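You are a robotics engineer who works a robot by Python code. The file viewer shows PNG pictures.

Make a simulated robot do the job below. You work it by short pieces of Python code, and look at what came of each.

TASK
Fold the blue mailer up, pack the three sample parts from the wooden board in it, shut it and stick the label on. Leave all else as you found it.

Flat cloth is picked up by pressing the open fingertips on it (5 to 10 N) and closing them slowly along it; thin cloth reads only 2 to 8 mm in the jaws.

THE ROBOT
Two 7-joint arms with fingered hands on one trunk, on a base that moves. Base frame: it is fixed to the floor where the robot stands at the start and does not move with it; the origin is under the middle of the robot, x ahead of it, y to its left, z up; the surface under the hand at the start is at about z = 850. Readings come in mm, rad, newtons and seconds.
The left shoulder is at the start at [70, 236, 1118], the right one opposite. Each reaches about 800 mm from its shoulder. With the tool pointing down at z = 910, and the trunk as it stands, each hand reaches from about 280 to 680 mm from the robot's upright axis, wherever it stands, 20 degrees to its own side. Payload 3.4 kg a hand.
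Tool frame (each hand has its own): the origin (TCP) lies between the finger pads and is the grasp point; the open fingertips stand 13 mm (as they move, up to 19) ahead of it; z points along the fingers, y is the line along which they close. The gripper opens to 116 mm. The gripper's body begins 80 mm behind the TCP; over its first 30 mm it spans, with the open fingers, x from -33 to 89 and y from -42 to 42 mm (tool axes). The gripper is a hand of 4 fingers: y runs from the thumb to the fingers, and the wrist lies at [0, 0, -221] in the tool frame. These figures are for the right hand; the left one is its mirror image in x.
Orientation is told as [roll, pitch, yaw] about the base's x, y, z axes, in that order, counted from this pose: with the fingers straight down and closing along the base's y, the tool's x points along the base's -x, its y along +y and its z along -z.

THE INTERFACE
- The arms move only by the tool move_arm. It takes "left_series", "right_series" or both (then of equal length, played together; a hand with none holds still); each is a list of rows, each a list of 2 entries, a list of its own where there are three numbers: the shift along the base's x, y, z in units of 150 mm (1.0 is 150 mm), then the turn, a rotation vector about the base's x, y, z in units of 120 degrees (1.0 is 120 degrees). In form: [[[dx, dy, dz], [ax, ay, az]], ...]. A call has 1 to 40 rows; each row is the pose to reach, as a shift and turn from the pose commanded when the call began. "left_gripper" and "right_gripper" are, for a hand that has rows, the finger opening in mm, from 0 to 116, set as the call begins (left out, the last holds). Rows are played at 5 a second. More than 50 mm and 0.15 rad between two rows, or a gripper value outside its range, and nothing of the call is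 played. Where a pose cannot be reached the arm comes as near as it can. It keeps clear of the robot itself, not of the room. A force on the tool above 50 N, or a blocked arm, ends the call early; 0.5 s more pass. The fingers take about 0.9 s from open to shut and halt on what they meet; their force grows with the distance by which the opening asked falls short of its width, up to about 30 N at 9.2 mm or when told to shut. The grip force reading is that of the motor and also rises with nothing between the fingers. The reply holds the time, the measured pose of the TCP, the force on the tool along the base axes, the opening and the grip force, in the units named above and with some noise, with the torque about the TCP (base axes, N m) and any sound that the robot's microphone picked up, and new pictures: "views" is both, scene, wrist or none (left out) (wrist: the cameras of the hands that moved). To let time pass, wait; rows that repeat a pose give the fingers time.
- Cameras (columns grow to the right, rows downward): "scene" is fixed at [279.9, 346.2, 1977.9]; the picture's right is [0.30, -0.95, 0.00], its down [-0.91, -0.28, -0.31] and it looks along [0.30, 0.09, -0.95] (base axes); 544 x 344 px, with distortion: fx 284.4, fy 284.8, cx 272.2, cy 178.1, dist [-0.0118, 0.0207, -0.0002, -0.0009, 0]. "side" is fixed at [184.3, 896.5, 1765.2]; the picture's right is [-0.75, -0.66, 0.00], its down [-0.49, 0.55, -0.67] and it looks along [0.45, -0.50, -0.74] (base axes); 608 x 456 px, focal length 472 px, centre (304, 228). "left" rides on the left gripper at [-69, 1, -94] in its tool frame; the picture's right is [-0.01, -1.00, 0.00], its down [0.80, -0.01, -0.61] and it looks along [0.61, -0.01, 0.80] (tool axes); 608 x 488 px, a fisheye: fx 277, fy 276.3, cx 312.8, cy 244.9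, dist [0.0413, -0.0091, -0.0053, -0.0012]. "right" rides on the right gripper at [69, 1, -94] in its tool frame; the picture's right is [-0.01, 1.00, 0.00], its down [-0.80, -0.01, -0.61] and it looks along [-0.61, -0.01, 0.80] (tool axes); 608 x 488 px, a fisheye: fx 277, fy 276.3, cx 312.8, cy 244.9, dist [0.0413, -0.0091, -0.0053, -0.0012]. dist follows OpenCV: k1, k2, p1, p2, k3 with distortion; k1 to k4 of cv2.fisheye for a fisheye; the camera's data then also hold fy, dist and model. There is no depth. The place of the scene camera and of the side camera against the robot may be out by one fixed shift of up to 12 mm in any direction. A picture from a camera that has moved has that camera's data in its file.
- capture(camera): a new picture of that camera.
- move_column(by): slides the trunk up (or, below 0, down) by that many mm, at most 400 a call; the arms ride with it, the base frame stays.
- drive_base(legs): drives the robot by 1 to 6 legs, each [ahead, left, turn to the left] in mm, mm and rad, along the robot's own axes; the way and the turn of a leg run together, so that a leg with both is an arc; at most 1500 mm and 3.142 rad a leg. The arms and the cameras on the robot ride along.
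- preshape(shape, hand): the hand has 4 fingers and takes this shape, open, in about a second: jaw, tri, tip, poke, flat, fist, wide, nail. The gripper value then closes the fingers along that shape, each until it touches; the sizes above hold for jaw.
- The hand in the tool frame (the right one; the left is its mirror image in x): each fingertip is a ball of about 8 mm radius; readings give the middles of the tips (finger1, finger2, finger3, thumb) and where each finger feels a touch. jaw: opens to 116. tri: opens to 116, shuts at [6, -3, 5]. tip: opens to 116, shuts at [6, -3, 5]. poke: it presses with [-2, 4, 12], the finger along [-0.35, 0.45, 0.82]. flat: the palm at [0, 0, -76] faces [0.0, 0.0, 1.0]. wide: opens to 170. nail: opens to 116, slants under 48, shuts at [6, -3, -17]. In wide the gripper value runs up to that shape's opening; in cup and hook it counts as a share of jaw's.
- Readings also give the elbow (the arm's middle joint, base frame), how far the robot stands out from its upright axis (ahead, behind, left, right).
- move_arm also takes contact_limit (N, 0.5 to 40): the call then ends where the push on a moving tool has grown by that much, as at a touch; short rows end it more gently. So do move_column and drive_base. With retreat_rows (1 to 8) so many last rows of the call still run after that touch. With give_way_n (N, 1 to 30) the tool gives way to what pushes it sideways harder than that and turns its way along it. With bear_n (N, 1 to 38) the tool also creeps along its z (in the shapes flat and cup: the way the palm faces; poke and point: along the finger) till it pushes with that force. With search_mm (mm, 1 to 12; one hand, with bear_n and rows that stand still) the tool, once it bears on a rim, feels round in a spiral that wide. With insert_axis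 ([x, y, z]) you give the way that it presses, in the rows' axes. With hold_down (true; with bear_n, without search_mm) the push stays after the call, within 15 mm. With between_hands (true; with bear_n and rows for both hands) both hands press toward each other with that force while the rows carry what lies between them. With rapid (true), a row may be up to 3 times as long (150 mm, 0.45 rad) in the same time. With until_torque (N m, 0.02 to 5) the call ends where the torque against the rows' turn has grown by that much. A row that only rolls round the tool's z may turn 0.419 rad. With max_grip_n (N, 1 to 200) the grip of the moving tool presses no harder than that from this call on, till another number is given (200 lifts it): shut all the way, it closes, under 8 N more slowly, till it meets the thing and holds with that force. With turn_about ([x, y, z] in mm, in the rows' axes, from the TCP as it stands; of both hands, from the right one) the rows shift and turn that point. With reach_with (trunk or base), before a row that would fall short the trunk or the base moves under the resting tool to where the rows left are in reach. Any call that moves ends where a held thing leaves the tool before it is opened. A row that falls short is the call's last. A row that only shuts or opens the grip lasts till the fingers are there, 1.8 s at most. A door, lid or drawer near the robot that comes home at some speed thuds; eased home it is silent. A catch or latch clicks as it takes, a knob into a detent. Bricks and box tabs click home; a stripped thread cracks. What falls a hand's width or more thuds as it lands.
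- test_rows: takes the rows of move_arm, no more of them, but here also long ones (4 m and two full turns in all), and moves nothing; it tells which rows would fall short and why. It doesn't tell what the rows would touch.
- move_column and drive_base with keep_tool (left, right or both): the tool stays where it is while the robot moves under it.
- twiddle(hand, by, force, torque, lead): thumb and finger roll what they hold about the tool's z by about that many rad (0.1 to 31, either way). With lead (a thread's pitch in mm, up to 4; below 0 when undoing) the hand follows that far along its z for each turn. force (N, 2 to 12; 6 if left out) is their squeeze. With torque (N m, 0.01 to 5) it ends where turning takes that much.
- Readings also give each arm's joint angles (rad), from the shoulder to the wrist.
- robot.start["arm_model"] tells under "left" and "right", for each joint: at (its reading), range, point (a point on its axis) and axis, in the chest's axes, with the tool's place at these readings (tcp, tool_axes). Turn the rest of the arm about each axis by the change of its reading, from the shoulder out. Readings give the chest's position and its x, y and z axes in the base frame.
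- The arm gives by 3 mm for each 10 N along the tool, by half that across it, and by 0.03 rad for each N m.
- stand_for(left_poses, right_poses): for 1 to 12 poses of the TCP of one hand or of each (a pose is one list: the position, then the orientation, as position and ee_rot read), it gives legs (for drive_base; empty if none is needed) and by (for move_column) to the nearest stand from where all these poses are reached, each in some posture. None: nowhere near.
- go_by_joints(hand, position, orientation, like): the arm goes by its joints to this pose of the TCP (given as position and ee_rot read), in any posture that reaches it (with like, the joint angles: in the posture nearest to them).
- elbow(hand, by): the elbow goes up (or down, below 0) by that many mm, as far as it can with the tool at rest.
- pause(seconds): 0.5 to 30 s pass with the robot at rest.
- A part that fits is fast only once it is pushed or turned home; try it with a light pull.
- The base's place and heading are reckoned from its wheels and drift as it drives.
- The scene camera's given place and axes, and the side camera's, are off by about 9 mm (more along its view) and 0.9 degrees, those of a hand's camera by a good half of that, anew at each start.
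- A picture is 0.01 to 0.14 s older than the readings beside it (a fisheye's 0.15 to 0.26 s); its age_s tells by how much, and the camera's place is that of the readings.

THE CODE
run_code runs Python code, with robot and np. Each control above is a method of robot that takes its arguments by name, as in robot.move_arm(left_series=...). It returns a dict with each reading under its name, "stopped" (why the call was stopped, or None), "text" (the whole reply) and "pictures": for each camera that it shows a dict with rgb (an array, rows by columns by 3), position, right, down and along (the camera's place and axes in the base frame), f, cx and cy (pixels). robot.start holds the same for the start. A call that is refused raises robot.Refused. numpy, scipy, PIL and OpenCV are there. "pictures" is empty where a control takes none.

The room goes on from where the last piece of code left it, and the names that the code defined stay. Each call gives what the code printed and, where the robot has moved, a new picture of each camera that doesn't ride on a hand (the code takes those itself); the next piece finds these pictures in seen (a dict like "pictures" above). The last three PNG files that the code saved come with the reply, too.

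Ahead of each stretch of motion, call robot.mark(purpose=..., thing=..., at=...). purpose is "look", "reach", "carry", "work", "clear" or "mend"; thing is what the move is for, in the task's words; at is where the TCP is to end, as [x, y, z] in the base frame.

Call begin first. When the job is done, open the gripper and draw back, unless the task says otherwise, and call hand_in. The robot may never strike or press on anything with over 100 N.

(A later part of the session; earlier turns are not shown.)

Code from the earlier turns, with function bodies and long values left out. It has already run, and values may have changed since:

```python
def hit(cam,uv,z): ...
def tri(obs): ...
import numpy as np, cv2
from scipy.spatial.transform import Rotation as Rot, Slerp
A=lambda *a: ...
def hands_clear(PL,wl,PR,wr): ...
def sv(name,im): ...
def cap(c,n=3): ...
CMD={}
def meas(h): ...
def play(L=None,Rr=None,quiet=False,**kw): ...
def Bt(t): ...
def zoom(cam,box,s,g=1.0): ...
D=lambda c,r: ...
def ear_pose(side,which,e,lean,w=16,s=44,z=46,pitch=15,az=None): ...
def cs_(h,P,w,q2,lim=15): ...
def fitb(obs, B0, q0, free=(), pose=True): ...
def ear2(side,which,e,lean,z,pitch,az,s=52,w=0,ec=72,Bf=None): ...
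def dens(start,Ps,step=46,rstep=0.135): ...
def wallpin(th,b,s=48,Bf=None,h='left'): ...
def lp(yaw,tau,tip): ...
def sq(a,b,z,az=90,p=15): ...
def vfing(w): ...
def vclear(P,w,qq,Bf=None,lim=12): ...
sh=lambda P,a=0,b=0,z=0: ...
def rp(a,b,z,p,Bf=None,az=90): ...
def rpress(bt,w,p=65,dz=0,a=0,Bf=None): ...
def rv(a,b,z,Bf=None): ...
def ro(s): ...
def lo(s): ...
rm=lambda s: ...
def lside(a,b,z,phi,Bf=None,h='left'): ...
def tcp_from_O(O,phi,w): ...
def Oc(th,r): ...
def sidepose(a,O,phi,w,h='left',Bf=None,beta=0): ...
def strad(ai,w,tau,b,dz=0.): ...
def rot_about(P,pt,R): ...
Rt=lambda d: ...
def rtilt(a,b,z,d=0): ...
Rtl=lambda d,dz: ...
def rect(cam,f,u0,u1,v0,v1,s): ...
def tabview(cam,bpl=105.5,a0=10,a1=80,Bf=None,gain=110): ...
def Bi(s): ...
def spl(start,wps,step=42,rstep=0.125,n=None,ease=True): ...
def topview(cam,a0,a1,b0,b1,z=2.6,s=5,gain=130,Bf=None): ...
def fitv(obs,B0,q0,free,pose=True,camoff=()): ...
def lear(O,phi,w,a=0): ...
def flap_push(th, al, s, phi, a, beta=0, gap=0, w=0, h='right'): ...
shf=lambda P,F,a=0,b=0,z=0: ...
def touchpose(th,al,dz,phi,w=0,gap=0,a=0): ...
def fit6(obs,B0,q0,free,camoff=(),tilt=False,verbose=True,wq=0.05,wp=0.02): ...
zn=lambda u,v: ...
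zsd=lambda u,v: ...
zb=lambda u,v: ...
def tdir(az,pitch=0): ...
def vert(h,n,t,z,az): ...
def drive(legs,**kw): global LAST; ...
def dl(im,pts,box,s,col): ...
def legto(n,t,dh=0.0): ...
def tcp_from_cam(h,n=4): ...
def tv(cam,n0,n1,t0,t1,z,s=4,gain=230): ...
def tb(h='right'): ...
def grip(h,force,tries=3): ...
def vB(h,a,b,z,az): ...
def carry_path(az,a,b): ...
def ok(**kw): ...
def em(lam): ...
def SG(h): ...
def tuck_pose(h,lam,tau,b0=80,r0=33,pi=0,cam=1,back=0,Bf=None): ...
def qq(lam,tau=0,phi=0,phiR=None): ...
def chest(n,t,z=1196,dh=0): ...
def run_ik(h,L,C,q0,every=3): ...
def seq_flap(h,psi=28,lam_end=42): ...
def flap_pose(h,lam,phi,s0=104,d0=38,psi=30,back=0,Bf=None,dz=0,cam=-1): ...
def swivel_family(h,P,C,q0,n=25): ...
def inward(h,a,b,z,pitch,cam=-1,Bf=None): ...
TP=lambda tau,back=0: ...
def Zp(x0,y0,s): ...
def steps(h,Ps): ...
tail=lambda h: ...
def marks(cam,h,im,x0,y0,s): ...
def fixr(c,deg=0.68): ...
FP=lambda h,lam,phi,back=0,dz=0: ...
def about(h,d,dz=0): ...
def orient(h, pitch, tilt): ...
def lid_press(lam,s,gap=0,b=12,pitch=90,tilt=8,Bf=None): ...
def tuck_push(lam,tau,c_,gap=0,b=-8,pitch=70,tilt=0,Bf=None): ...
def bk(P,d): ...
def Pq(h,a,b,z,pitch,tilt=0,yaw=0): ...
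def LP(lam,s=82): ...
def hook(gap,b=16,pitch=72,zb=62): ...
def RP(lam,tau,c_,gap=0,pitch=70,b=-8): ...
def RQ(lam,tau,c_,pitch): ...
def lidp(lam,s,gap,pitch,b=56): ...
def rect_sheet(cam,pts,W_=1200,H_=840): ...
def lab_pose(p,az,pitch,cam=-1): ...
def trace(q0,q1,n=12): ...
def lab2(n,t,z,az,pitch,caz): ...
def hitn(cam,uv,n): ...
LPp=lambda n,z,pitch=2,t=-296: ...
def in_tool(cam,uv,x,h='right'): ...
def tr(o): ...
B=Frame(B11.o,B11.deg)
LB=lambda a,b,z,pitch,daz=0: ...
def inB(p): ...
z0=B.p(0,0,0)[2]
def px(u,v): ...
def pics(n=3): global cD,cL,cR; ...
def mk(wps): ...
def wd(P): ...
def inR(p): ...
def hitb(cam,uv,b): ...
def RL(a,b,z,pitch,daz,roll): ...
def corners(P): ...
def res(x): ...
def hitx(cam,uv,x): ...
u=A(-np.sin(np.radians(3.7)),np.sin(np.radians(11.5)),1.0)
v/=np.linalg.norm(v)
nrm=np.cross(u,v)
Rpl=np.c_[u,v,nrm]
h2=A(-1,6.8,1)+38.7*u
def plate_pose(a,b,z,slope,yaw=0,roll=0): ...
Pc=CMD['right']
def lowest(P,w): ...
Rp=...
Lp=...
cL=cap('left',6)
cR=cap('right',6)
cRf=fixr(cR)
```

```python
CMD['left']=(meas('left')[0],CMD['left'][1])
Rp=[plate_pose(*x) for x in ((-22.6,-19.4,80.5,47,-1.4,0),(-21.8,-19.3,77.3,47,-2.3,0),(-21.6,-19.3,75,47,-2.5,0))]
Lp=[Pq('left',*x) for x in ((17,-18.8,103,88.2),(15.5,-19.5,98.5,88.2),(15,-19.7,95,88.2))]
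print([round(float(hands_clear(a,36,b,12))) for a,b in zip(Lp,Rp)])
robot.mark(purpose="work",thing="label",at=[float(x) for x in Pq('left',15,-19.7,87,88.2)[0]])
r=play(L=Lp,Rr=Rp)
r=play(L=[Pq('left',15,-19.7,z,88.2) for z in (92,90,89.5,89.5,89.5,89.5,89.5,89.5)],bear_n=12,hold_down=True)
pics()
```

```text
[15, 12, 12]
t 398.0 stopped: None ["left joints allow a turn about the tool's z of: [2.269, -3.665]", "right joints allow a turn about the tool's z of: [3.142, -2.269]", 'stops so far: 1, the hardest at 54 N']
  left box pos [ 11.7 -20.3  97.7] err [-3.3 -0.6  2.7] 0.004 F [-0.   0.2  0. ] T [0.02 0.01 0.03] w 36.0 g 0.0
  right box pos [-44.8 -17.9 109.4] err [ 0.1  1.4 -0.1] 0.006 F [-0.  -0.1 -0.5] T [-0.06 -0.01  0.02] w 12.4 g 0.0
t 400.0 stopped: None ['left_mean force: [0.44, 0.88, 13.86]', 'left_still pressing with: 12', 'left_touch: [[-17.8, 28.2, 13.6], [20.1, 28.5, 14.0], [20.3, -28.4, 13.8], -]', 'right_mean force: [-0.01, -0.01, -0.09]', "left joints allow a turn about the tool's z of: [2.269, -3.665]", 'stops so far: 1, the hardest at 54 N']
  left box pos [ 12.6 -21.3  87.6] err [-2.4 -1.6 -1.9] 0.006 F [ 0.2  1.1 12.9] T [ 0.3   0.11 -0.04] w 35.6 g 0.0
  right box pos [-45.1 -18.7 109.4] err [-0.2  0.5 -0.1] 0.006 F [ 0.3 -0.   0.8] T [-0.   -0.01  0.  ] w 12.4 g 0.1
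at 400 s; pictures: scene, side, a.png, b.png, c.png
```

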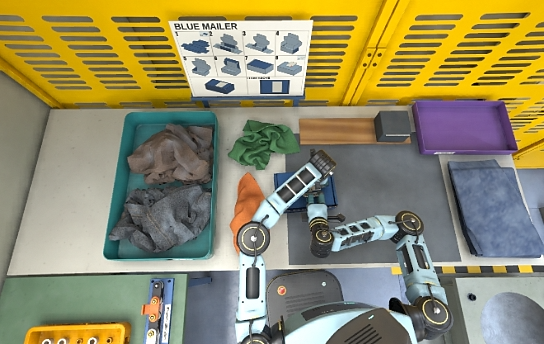

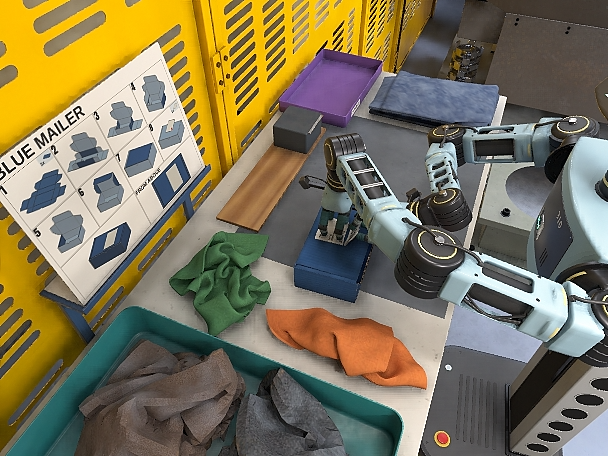

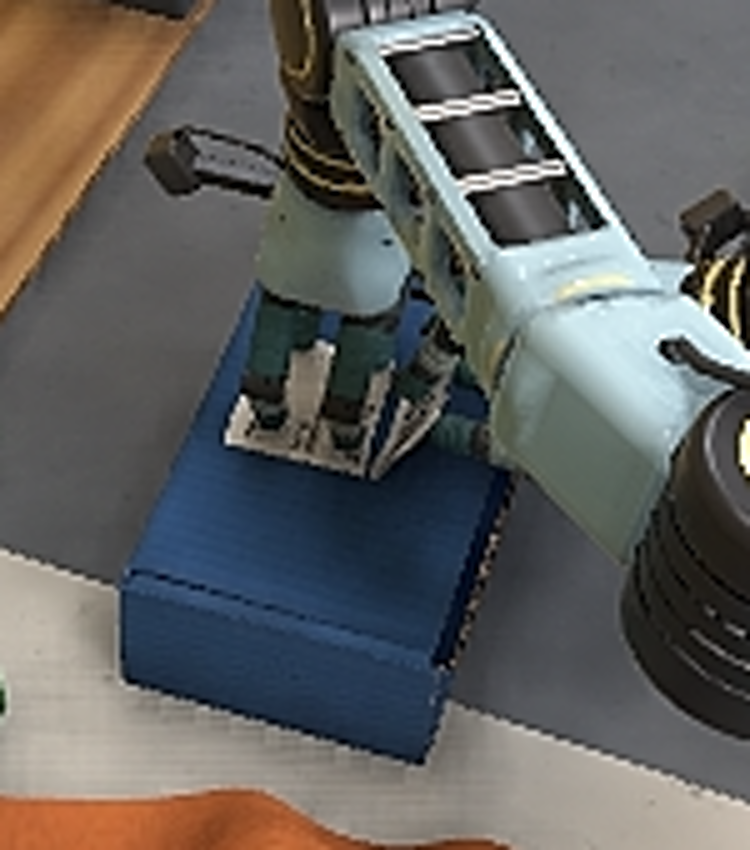

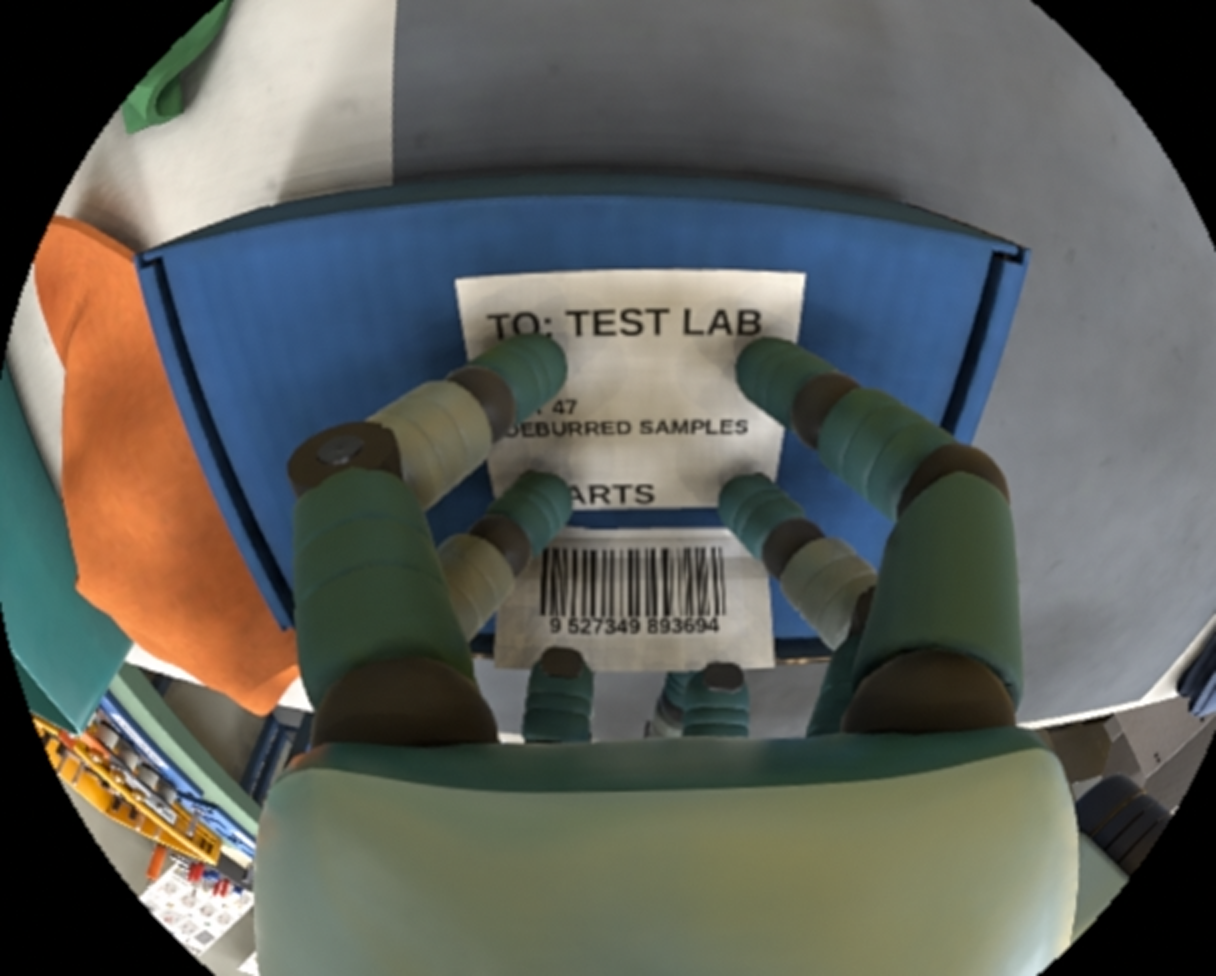

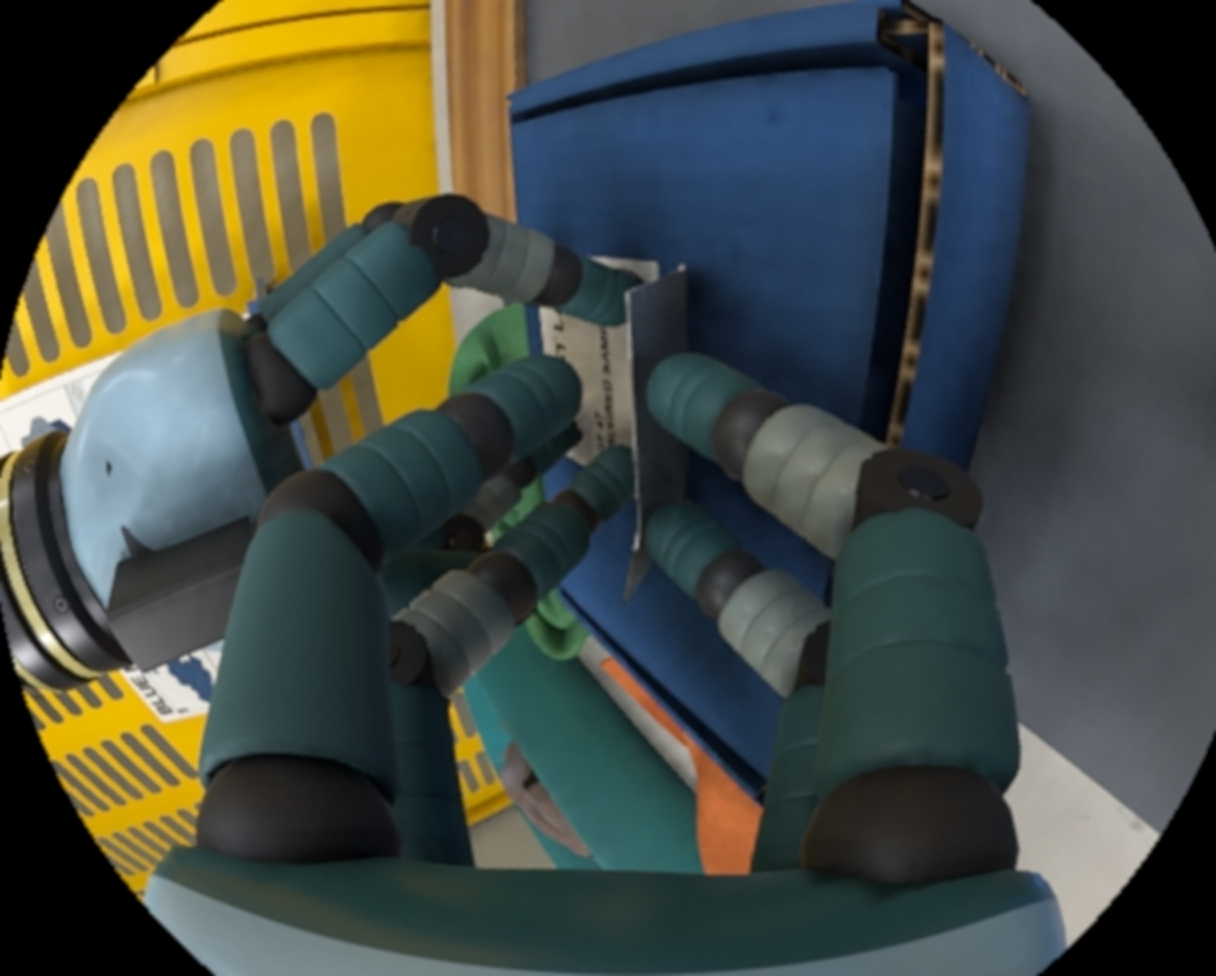

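```python
cR=cap('right',8); cL=cap('left',6); cRf=fixr(cR)
sv('a.png',zoom(cR,(270,115,390,315),5,0.55))
for nm,uv,z in (('fl',(455,280),75),('fr',(805,272),75),('outL',(135,256),75),('outR',(1031,249),75),('back',(640,195),75.5),('sL',(493,490),73.5),('sR',(779,480),73.5)):
    print(nm,np.round(inB(hit(cL,px(*uv),z0+z)),1))
for nm,ob in (('nl',[(cRf,px(625,598)),(cL,px(494,668))]),('nr',[(cRf,px(626,292)),(cL,px(775,667))])):
    p,e=tri(ob); print(nm,np.round(inB(p),1),np.round(CMD['right'][1].T@(p-CMD['right'][0]),1),np.round(e,1))
```

```text
fl [49.7 20.  75. ]
fr [ 52.4 -54.1  75. ]
outL [ 68.  110.2  75. ]
outR [  65.8 -110.8   75. ]
back [ 66.7 -18.9  75.5]
sL [-6.7 18.2 73.5]
sR [ -2.5 -56.8  73.5]
nl [-42.9  17.8 104.3] [-37.2   3.9   0.9] [0.1 0.1]
nr [-44.8 -57.3 102.1] [37.6  4.9  8.2] [0.6 0.6]
at 400 s; pictures: a.png
```

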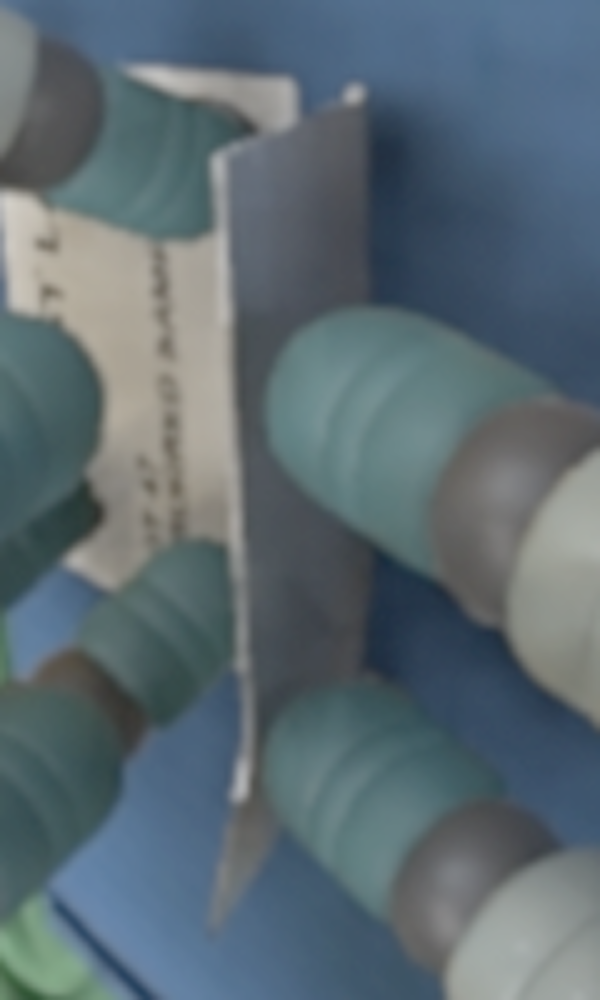

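```python
P0=CMD['right']
def rollback(da,dz,dp,db=0):
    Rb=B.R@Rot.from_euler('y',dp,degrees=True).as_matrix()@B.R.T
    return (P0[0]+B.R@A(da,db,dz),Rb@P0[1])
Rp=[rollback(*x) for x in ((-1,0,0.5),(-4,-1,2),(-8,-2.5,4),(-12,-4,6),(-16,-5,8))]
print([lowest(P,24) for P in Rp[::2]],[round(float(hands_clear(meas('left'),36,P,24))) for P in Rp])
assert ok(Rr=Rp)
robot.mark(purpose="clear",thing="label",at=[float(x) for x in Rp[-1][0]])
r=play(Rr=Rp,right_gripper=24,contact_limit=8)
pics()
```

```text
[[(-52, 82), (-72, 82), (-92, 84), (-55, 83), (-76, 84), (-95, 86)], [(-60, 79), (-80, 82), (-100, 85), (-64, 81), (-84, 83), (-103, 86)], [(-69, 78), (-89, 81), (-108, 86), (-73, 79), (-93, 83), (-112, 88)]] [11, 12, 15, 17, 20]
5 rows: every row is in reach
t 402.2 stopped: None ['left_still pressing with: 12', 'left_touch: [[-18.1, 29.0, 14.0], [18.8, 27.6, 12.7], [19.4, -28.1, 13.8], [-19.0, -28.6, 14.1]]', "right joints allow a turn about the tool's z of: [4.712, -1.92]", 'stops so far: 1, the hardest at 54 N']
  left box pos [ 12.6 -21.4  87.4] err [-2.4 -1.7 -2.1] 0.004 F [-0.1  0.  11.3] T [-0.06 -0.02  0.03] w 37.0 g 0.0
  right box pos [-60.4 -21.5 103.5] err [ 0.5 -2.3 -1. ] 0.006 F [0.4 0.8 0.4] T [ 0.02 -0.02  0.01] w 23.5 g 0.0
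at 402 s; pictures: scene, side, a.png, b.png, c.png
```

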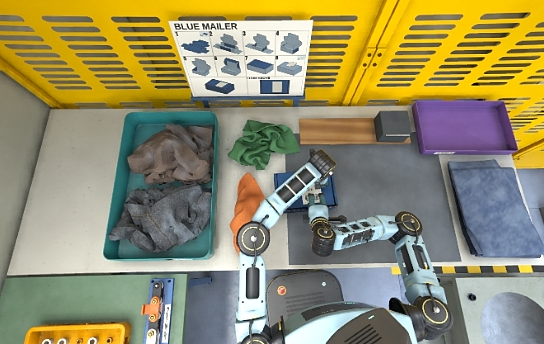

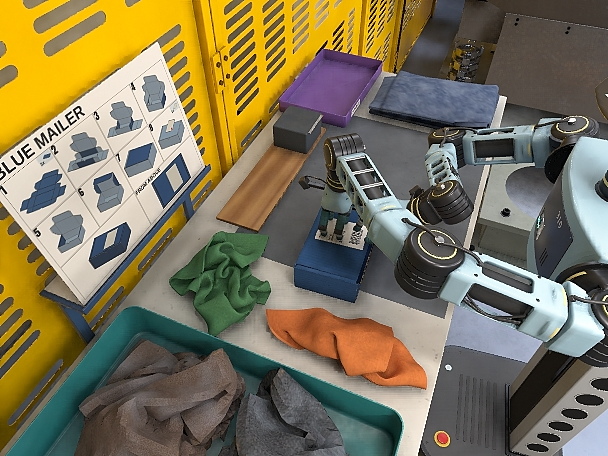

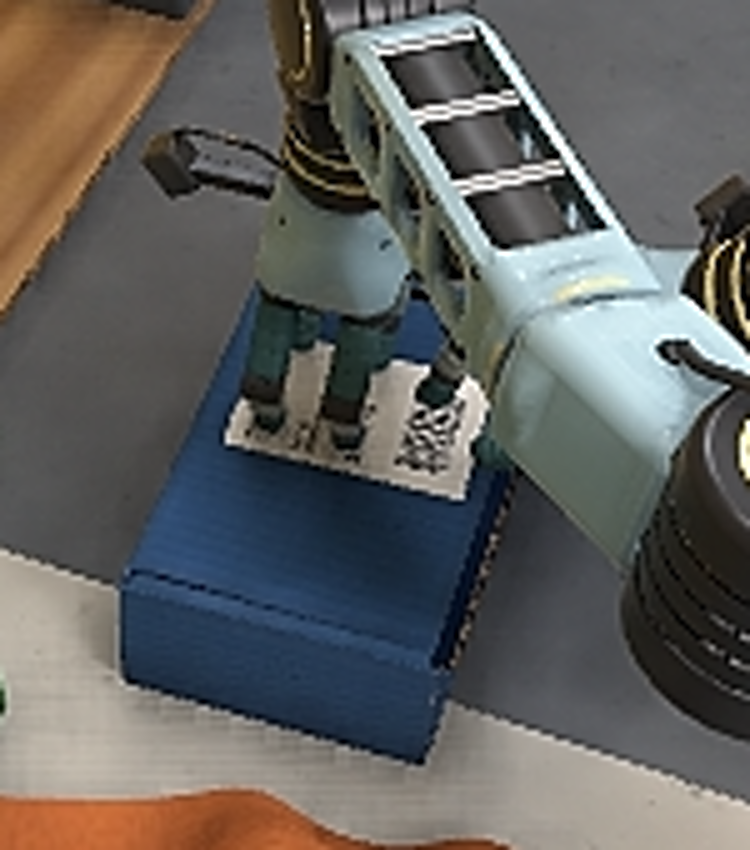

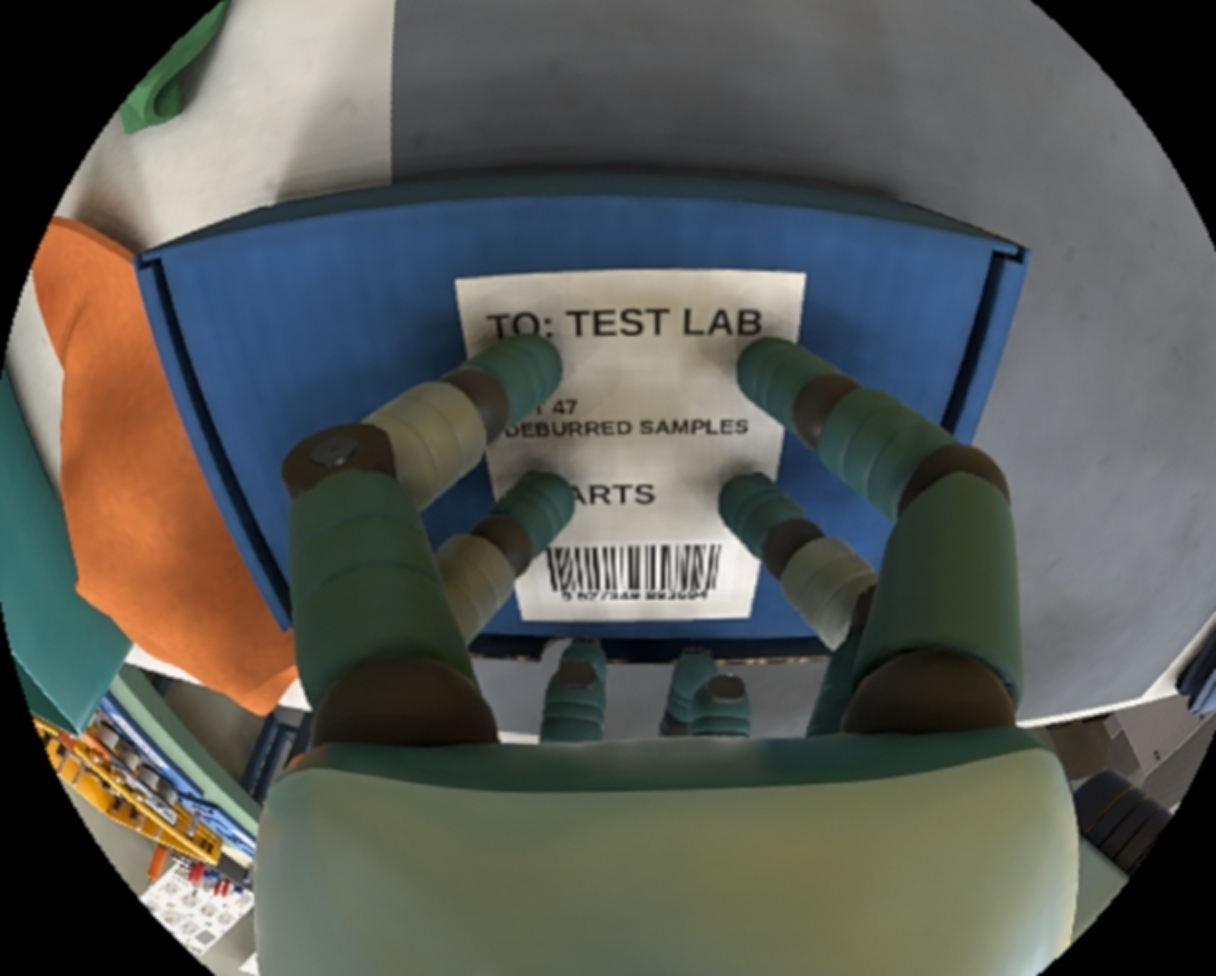

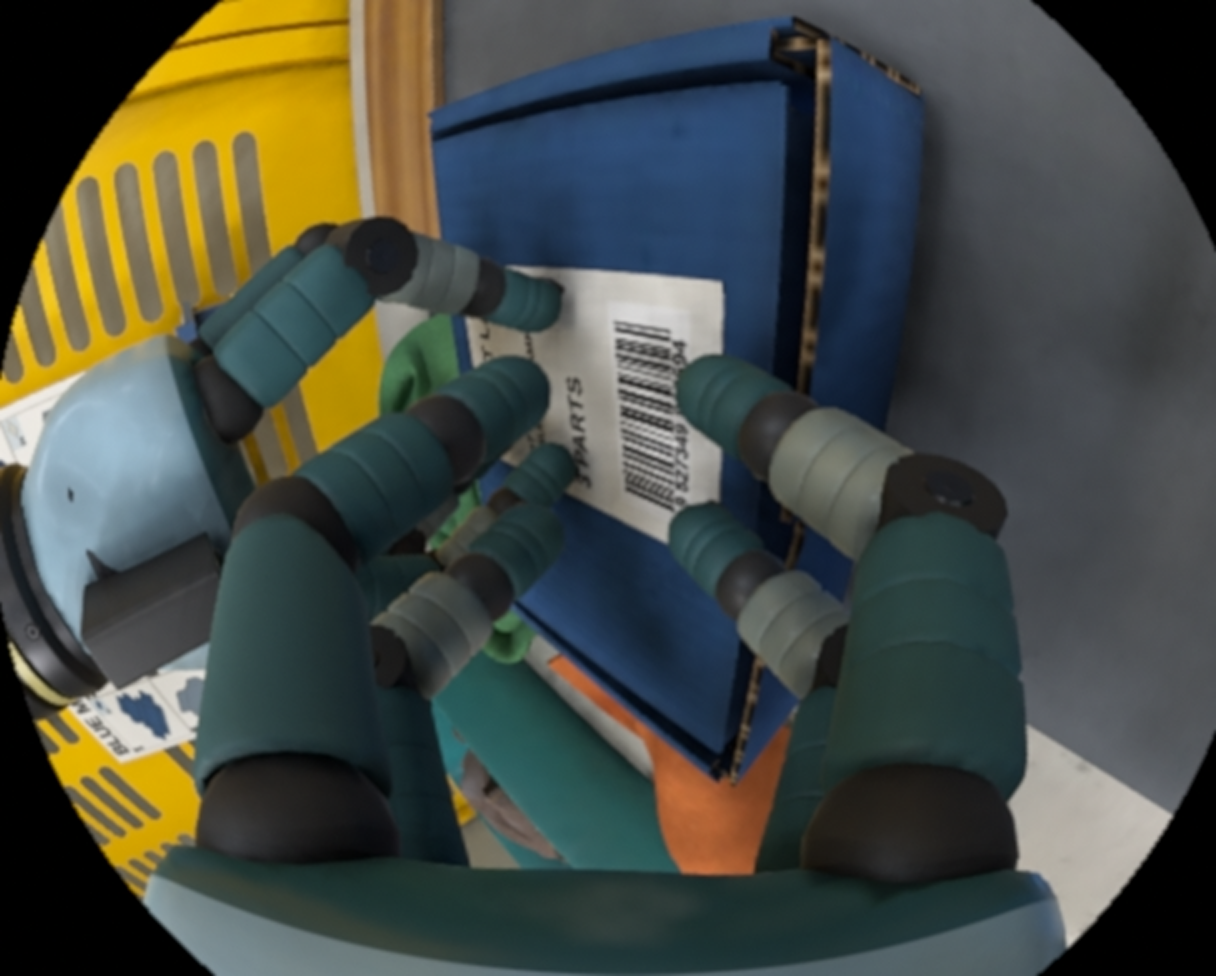

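```python
cR=cap('right',8); cL=cap('left',6); cRf=fixr(cR); cD=cap('side',8)
sv('a.png',zoom(cR,(370,0,480,80),10,0.6))
sv('b.png',zoom(cD,(325,235,385,310),12,0.6))
for nm,uv,z in (('nl',(523,620),72),('nr',(751,617),72),('lidfront',(640,638),71.5),('wall',(640,661),71)):
    print(nm,np.round(inB(hit(cL,px(*uv),z0+z)),1))
for nm,uv,z in (('nr',(723,281),72),('lidFR',(784,82),71.5),('wall top R',(826,45),71),('wall top mid',(816,280),71),('wall bottom R',(921,92),2),('wall bottom mid',(903,330),2),('side wall front',(793,18),74),('wall top L',(735,783),71)):
    print(nm,np.round(inB(hit(cRf,px(*uv),z0+z)),1))
```

```text
nl [-63.2  17.4  72. ]
nr [-61.1 -58.   72. ]
lidfront [-72.3 -21.5  71.5]
wall [-86.3 -21.9  71. ]
nr [-64.7 -56.9  72. ]
lidFR [-77.6 -96.6  71.5]
wall top R [ -85.8 -103.3   71. ]
wall top mid [-85.5 -60.3  71. ]
wall bottom R [ -79.4 -107.1    2. ]
wall bottom mid [-80.4 -37.1   2. ]
side wall front [ -81.2 -108.1   74. ]
wall top L [-85.5 115.5  71. ]
at 402 s; pictures: a.png, b.png
```

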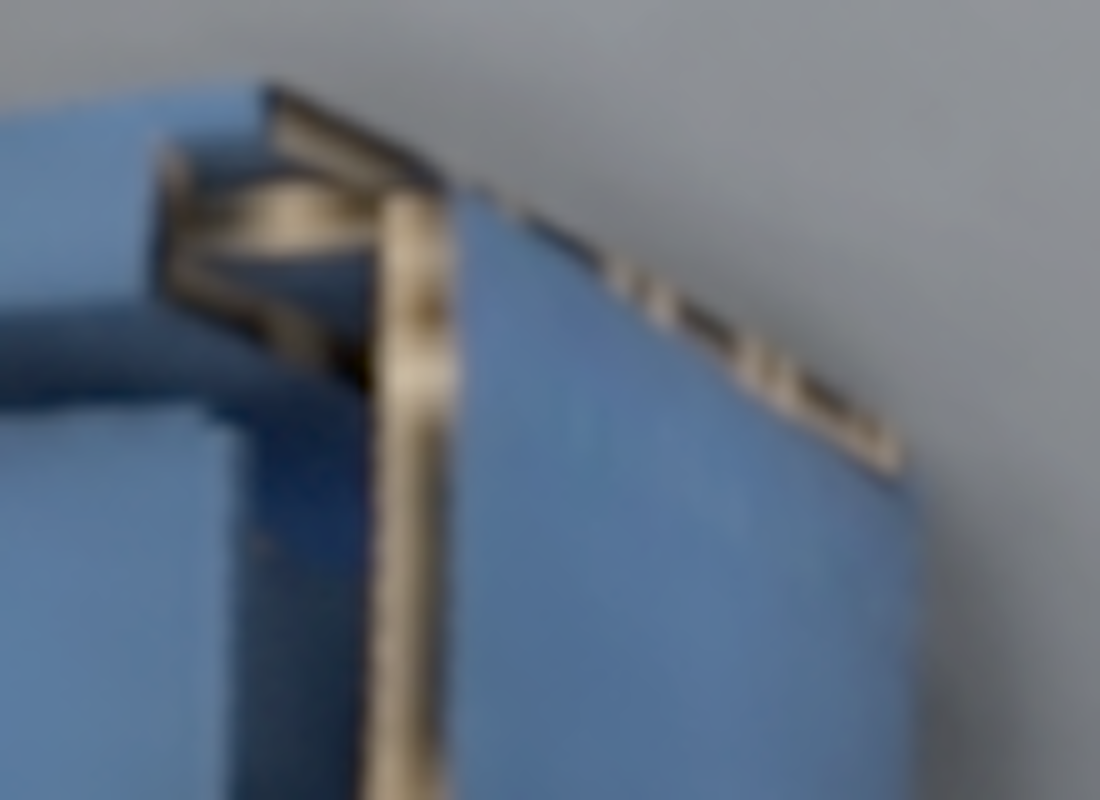

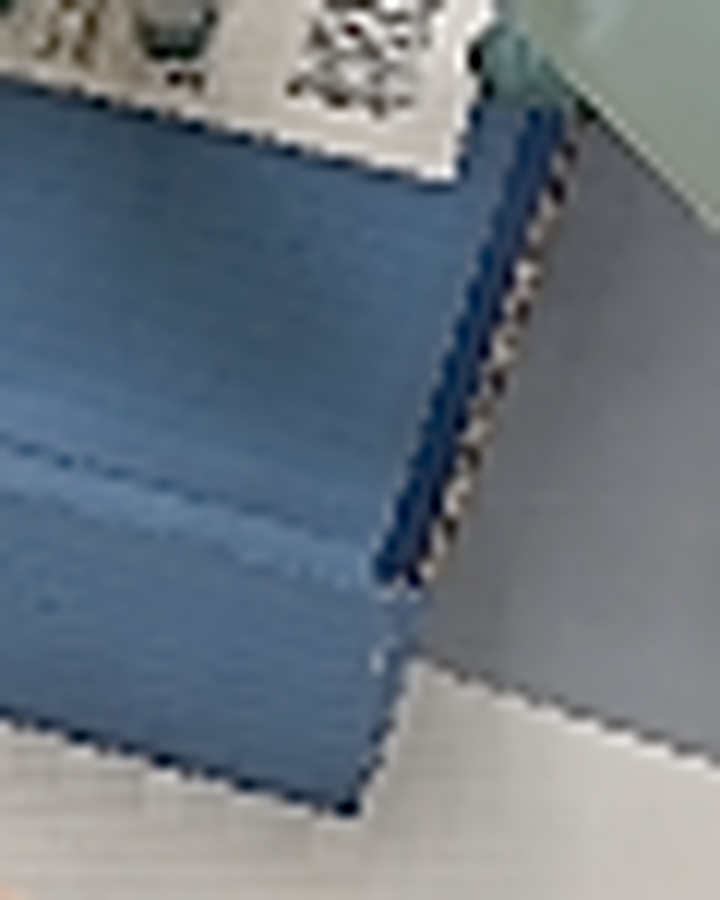

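```python
Pn=lambda a,b,z,pitch=44,daz=-0.5: LB(a,b,z,pitch,daz)
Rp=spl(CMD['right'],[Pn(-81,-29,103),Pn(-95,-38,91),Pn(-93,-42,80),Pn(-88,-42,77.5)],step=16)
print(len(Rp)); 
for P in Rp: print(np.round(inB(P[0]),1),lowest(P,24)[0],lowest(P,24)[3])
Rq=[Pn(a,-42,77.5) for a in (-85,-82.5,-80,-78,-76.5,-75.5)]
assert ok(Rr=Rp+Rq)
robot.mark(purpose="work",thing="blue mailer's front wall",at=[float(x) for x in Rq[-1][0]])
r=play(Rr=Rp)
r=play(Rr=Rq,contact_limit=6)
pics()
```

```text
5
[-69.2 -22.9 104.2] (-79, 78) (-80, 79)
[-82.6 -29.9 102.6] (-93, 77) (-93, 77)
[-93.4 -36.3  94.5] (-104, 69) (-104, 69)
[-93.5 -41.7  80.9] (-104, 55) (-104, 55)
[-88.  -42.   77.5] (-98, 52) (-98, 52)
11 rows: every row is in reach
t 403.8 stopped: None ['left_still pressing with: 12', 'left_touch: [[-16.9, 28.3, 13.9], [20.2, 27.9, 14.3], [19.8, -30.0, 14.3], [-16.5, -28.3, 13.9]]', "right joints allow a turn about the tool's z of: [3.316, -2.443]", 'stops so far: 1, the hardest at 54 N']
  left box pos [ 12.5 -21.2  87.6] err [-2.5 -1.5 -1.9] 0.007 F [ 0.2  0.6 13.5] T [ 0.11 -0.06  0.01] w 35.2 g 0.0
  right box pos [-87.2 -41.7  77.8] err [0.8 0.3 0.3] 0.003 F [-0.2 -0.5  0.4] T [-0.02 -0.    0.01] w 23.5 g 0.0
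t 405.6 stopped: None ['left_still pressing with: 12', 'left_touch: [[-17.9, 28.4, 13.9], [18.5, 29.4, 14.5], [18.7, -28.7, 14.2], [-17.7, -29.0, 14.5]]', 'right_touch: [[19.2, 16.4, 8.8], [-19.5, 16.1, 9.1], -, -]', "right joints allow a turn about the tool's z of: [3.316, -2.443]", 'stops so far: 1, the hardest at 54 N']
  left box pos [ 12.6 -21.2  87.5] err [-2.4 -1.5 -2. ] 0.004 F [ 1.1 -0.6 12.4] T [ 0.09  0.07 -0.02] w 36.2 g 0.0
  right box pos [-77.5 -41.9  77.6] err [-2.   0.1  0.1] 0.006 F [-3.7  1.5  0.8] T [ 0.02  0.05 -0.03] w 24.7 g 0.1
at 406 s; pictures: scene, side, a.png, b.png, c.png
```

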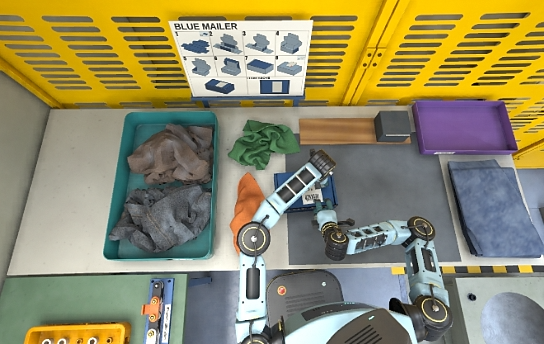

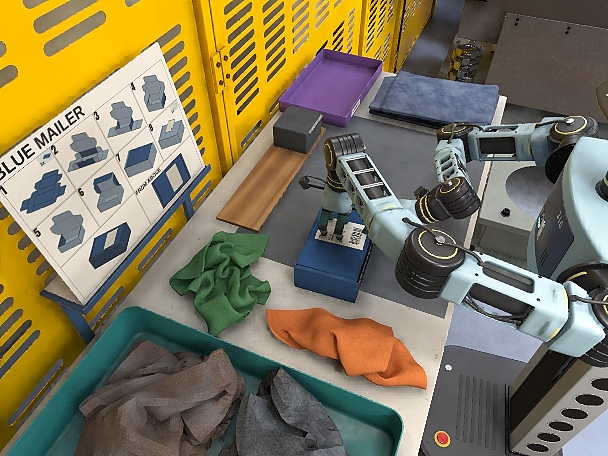

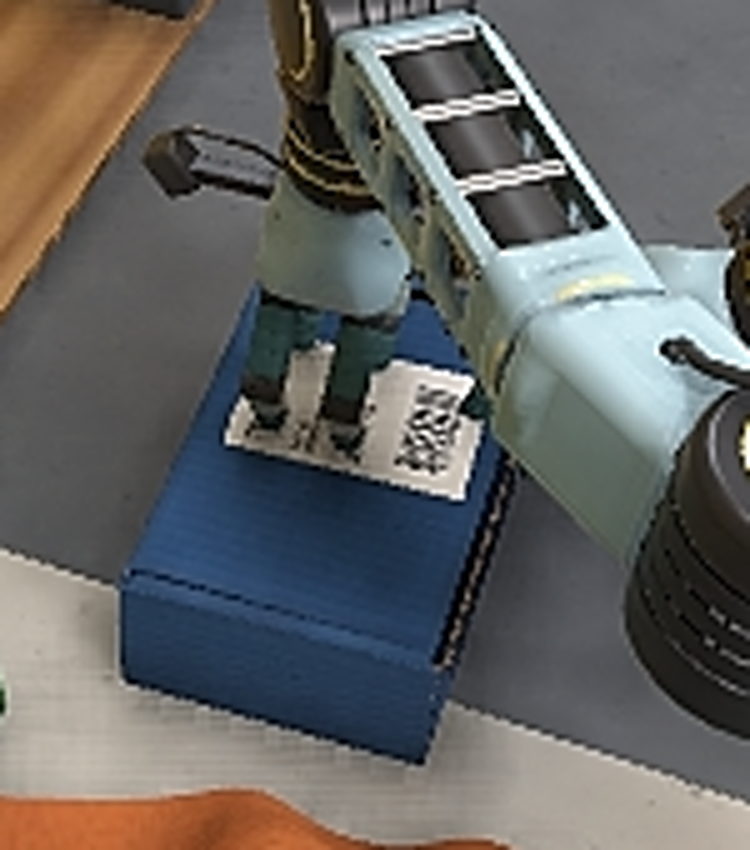

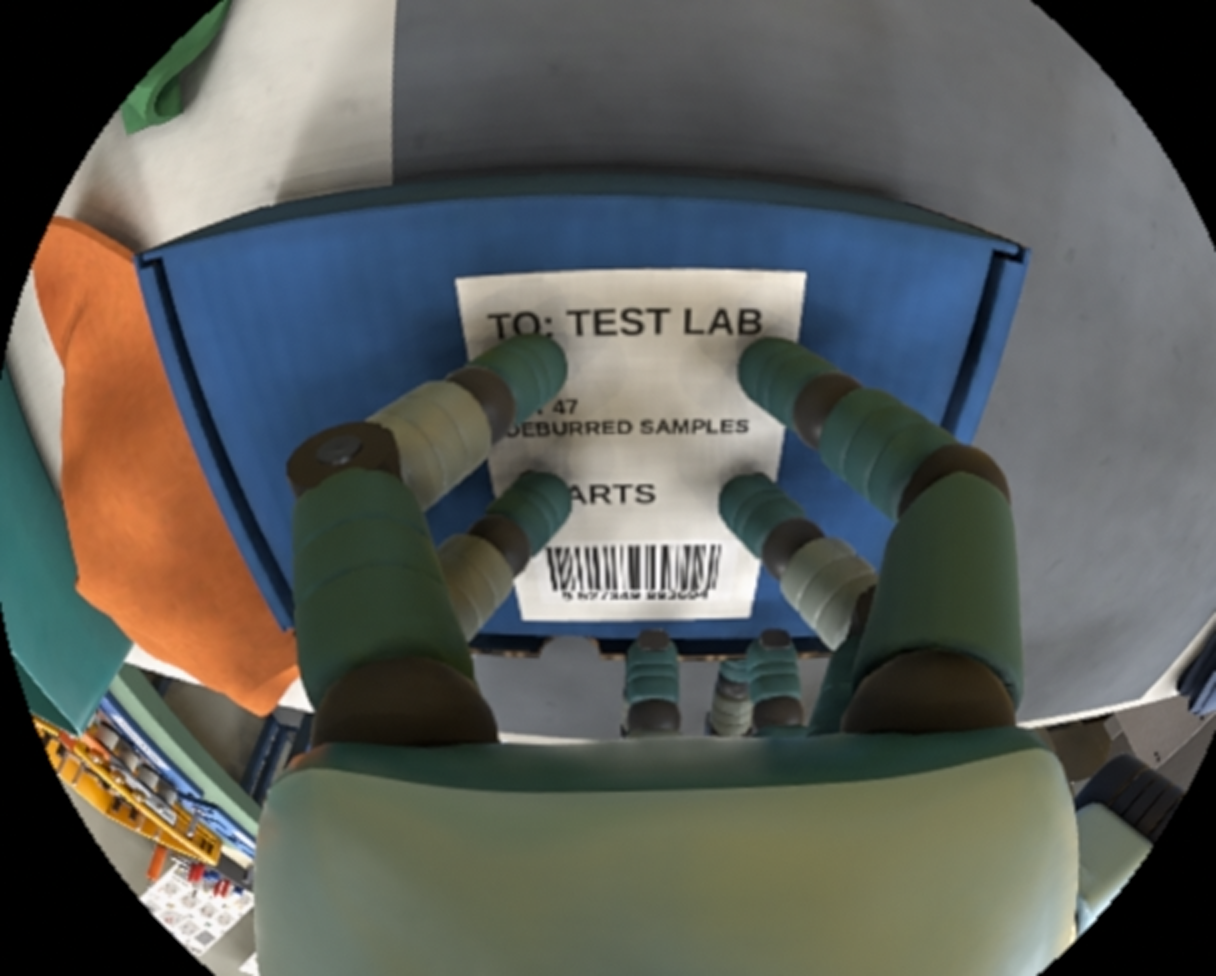

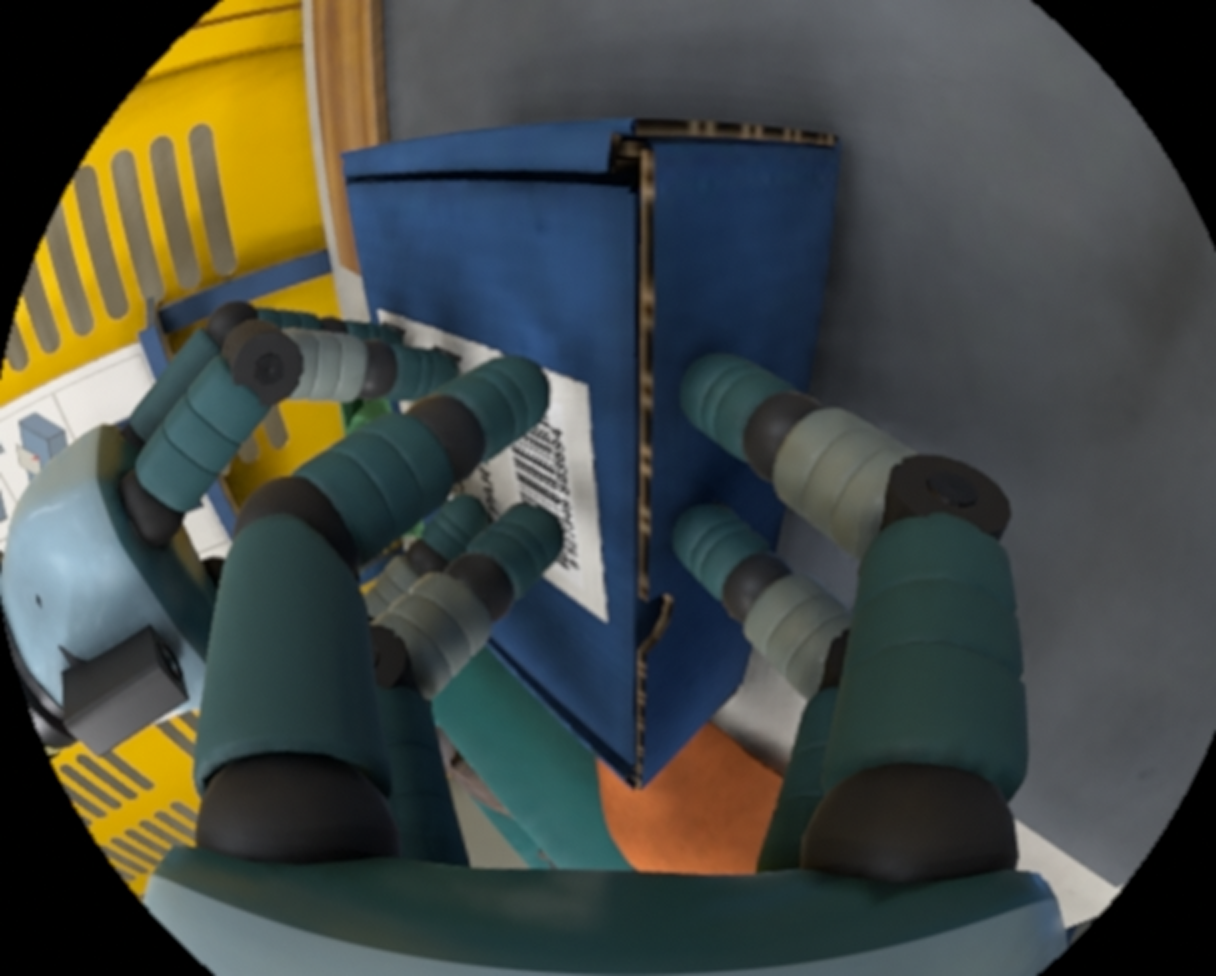

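```python
def wallm(v): return np.round(inB(hit(cL,px(705,v),z0+71)),1)
print(wallm(656))
Rq=[Pn(a,-42,77.5) for a in (-74.3,-73,-71.8)]
r=play(Rr=Rq,contact_limit=4)
cL=cap('left',6); cR=cap('right',6)
sv('a.png',zoom(cL,(230,290,430,350),6,0.6)); sv('b.png',zoom(cR,(280,50,430,130),8,0.6))
```

```text
[-82.9 -44.6  71. ]
t 406.8 stopped: None ['left_still pressing with: 12', 'left_touch: [[-18.3, 27.6, 13.3], [18.9, 29.0, 14.2], [18.5, -27.4, 13.1], [-17.7, -28.7, 14.0]]', 'right_touch: [[18.8, 16.2, 9.3], [-18.1, 15.4, 9.6], -, -]', "right joints allow a turn about the tool's z of: [3.316, -2.443]", 'stops so far: 1, the hardest at 54 N']
  left box pos [ 12.6 -21.3  87.5] err [-2.4 -1.6 -2. ] 0.005 F [ 1.   1.2 11.6] T [ 0.03  0.03 -0.08] w 35.6 g 0.0
  right box pos [-72.8 -43.4  78.5] err [-1.  -1.4  1. ] 0.008 F [-5.6  0.   0.3] T [ 0.02  0.07 -0.01] w 23.9 g 0.2
at 407 s; pictures: scene, side, a.png, b.png
```

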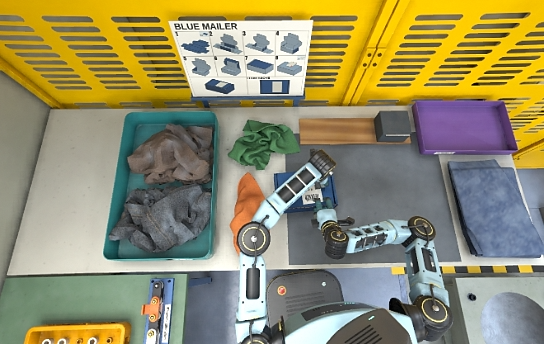

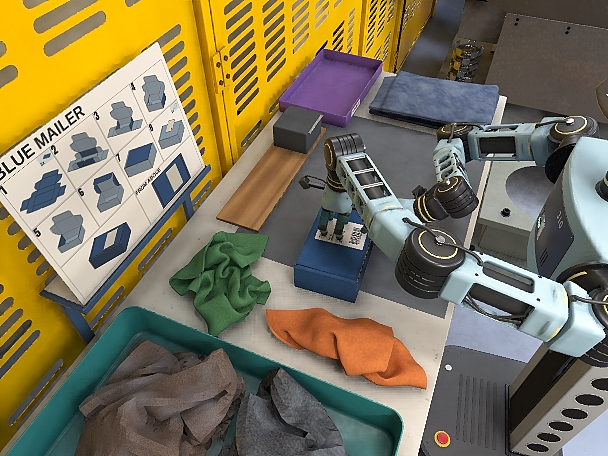

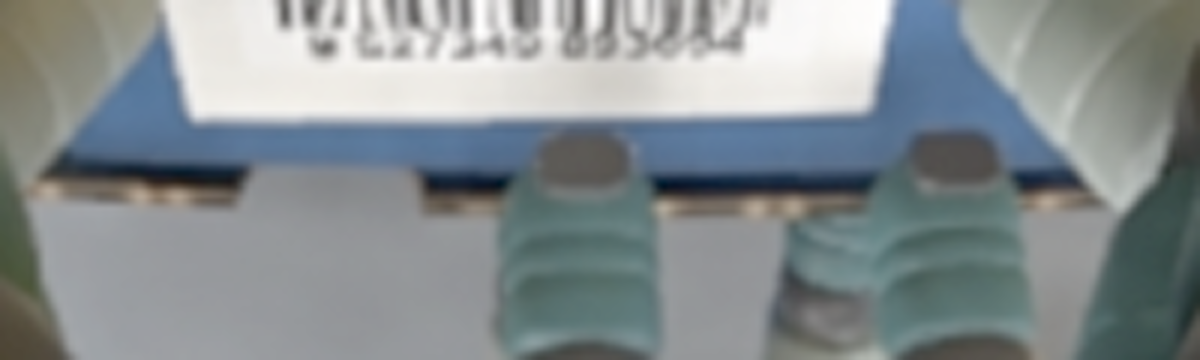

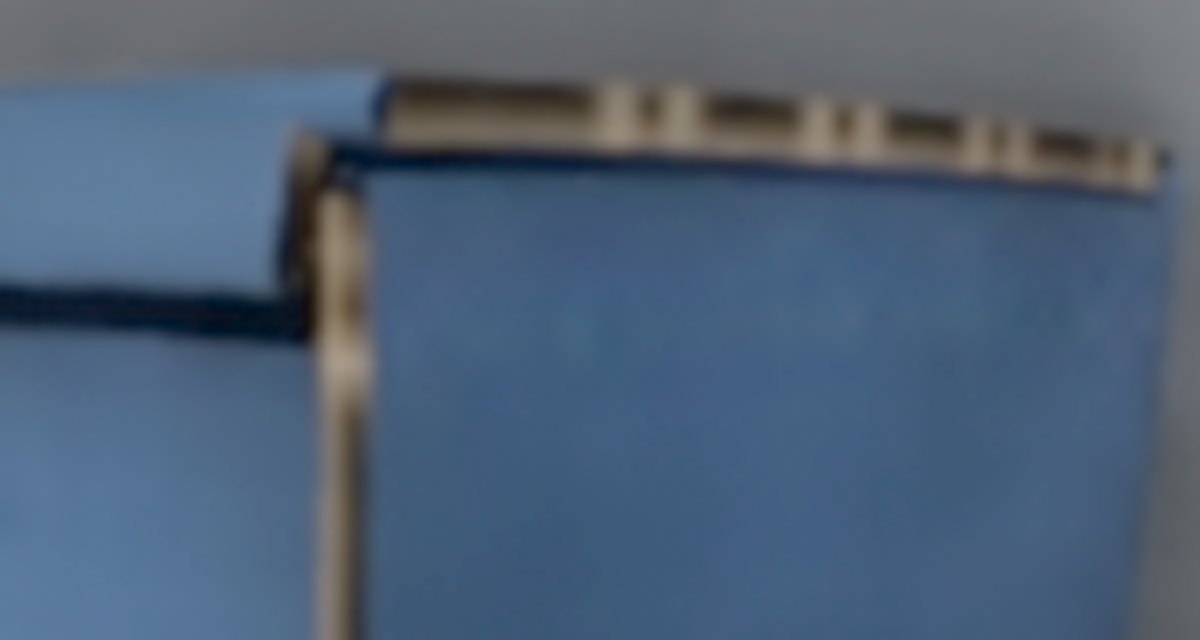

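```python
for wps in ([Pn(-86,-46,84),Pn(-92,-75,118,47,3),Pn(-75,-170,175,53,14),Pn(-40,-290,215,58,26)],
            [Pn(-86,-46,84),Pn(-88,-75,118,50,3),Pn(-55,-170,175,58,14),Pn(-10,-290,215,62,26)]):
    Rp=spl(CMD['right'],wps,step=38); print(len(Rp),[round(wd(P)) for P in Rp])
    if ok(Rr=Rp): break
for P in Rp: print(np.round(inB(P[0]),1),lowest(P,60)[0],round(float(hands_clear(meas('left'),36,P,60))))
```

```text
10 [292, 273, 259, 255, 260, 271, 288, 310, 335, 346]
10 rows: every row is in reach
[-87.  -48.5  86.5] (-110, 48) 31
[-91.3 -69.6 112.5] (-116, 75) 32
[-91.9 -95.5 134.2] (-119, 97) 38
[ -86.7 -123.7  152. ] (-115, 116) 48
[ -79.2 -153.   167.3] (-109, 132) 67
[ -71.9 -183.2  180.7] (-104, 146) 90
[ -63.9 -213.8  192.8] (-97, 159) 116
[ -54.8 -244.7  203.3] (-89, 170) 141
[ -44.8 -275.9  211.9] (-79, 179) 166
[ -40. -290.  215.] (-75, 183) 178
at 407 s; pictures: scene, side
```

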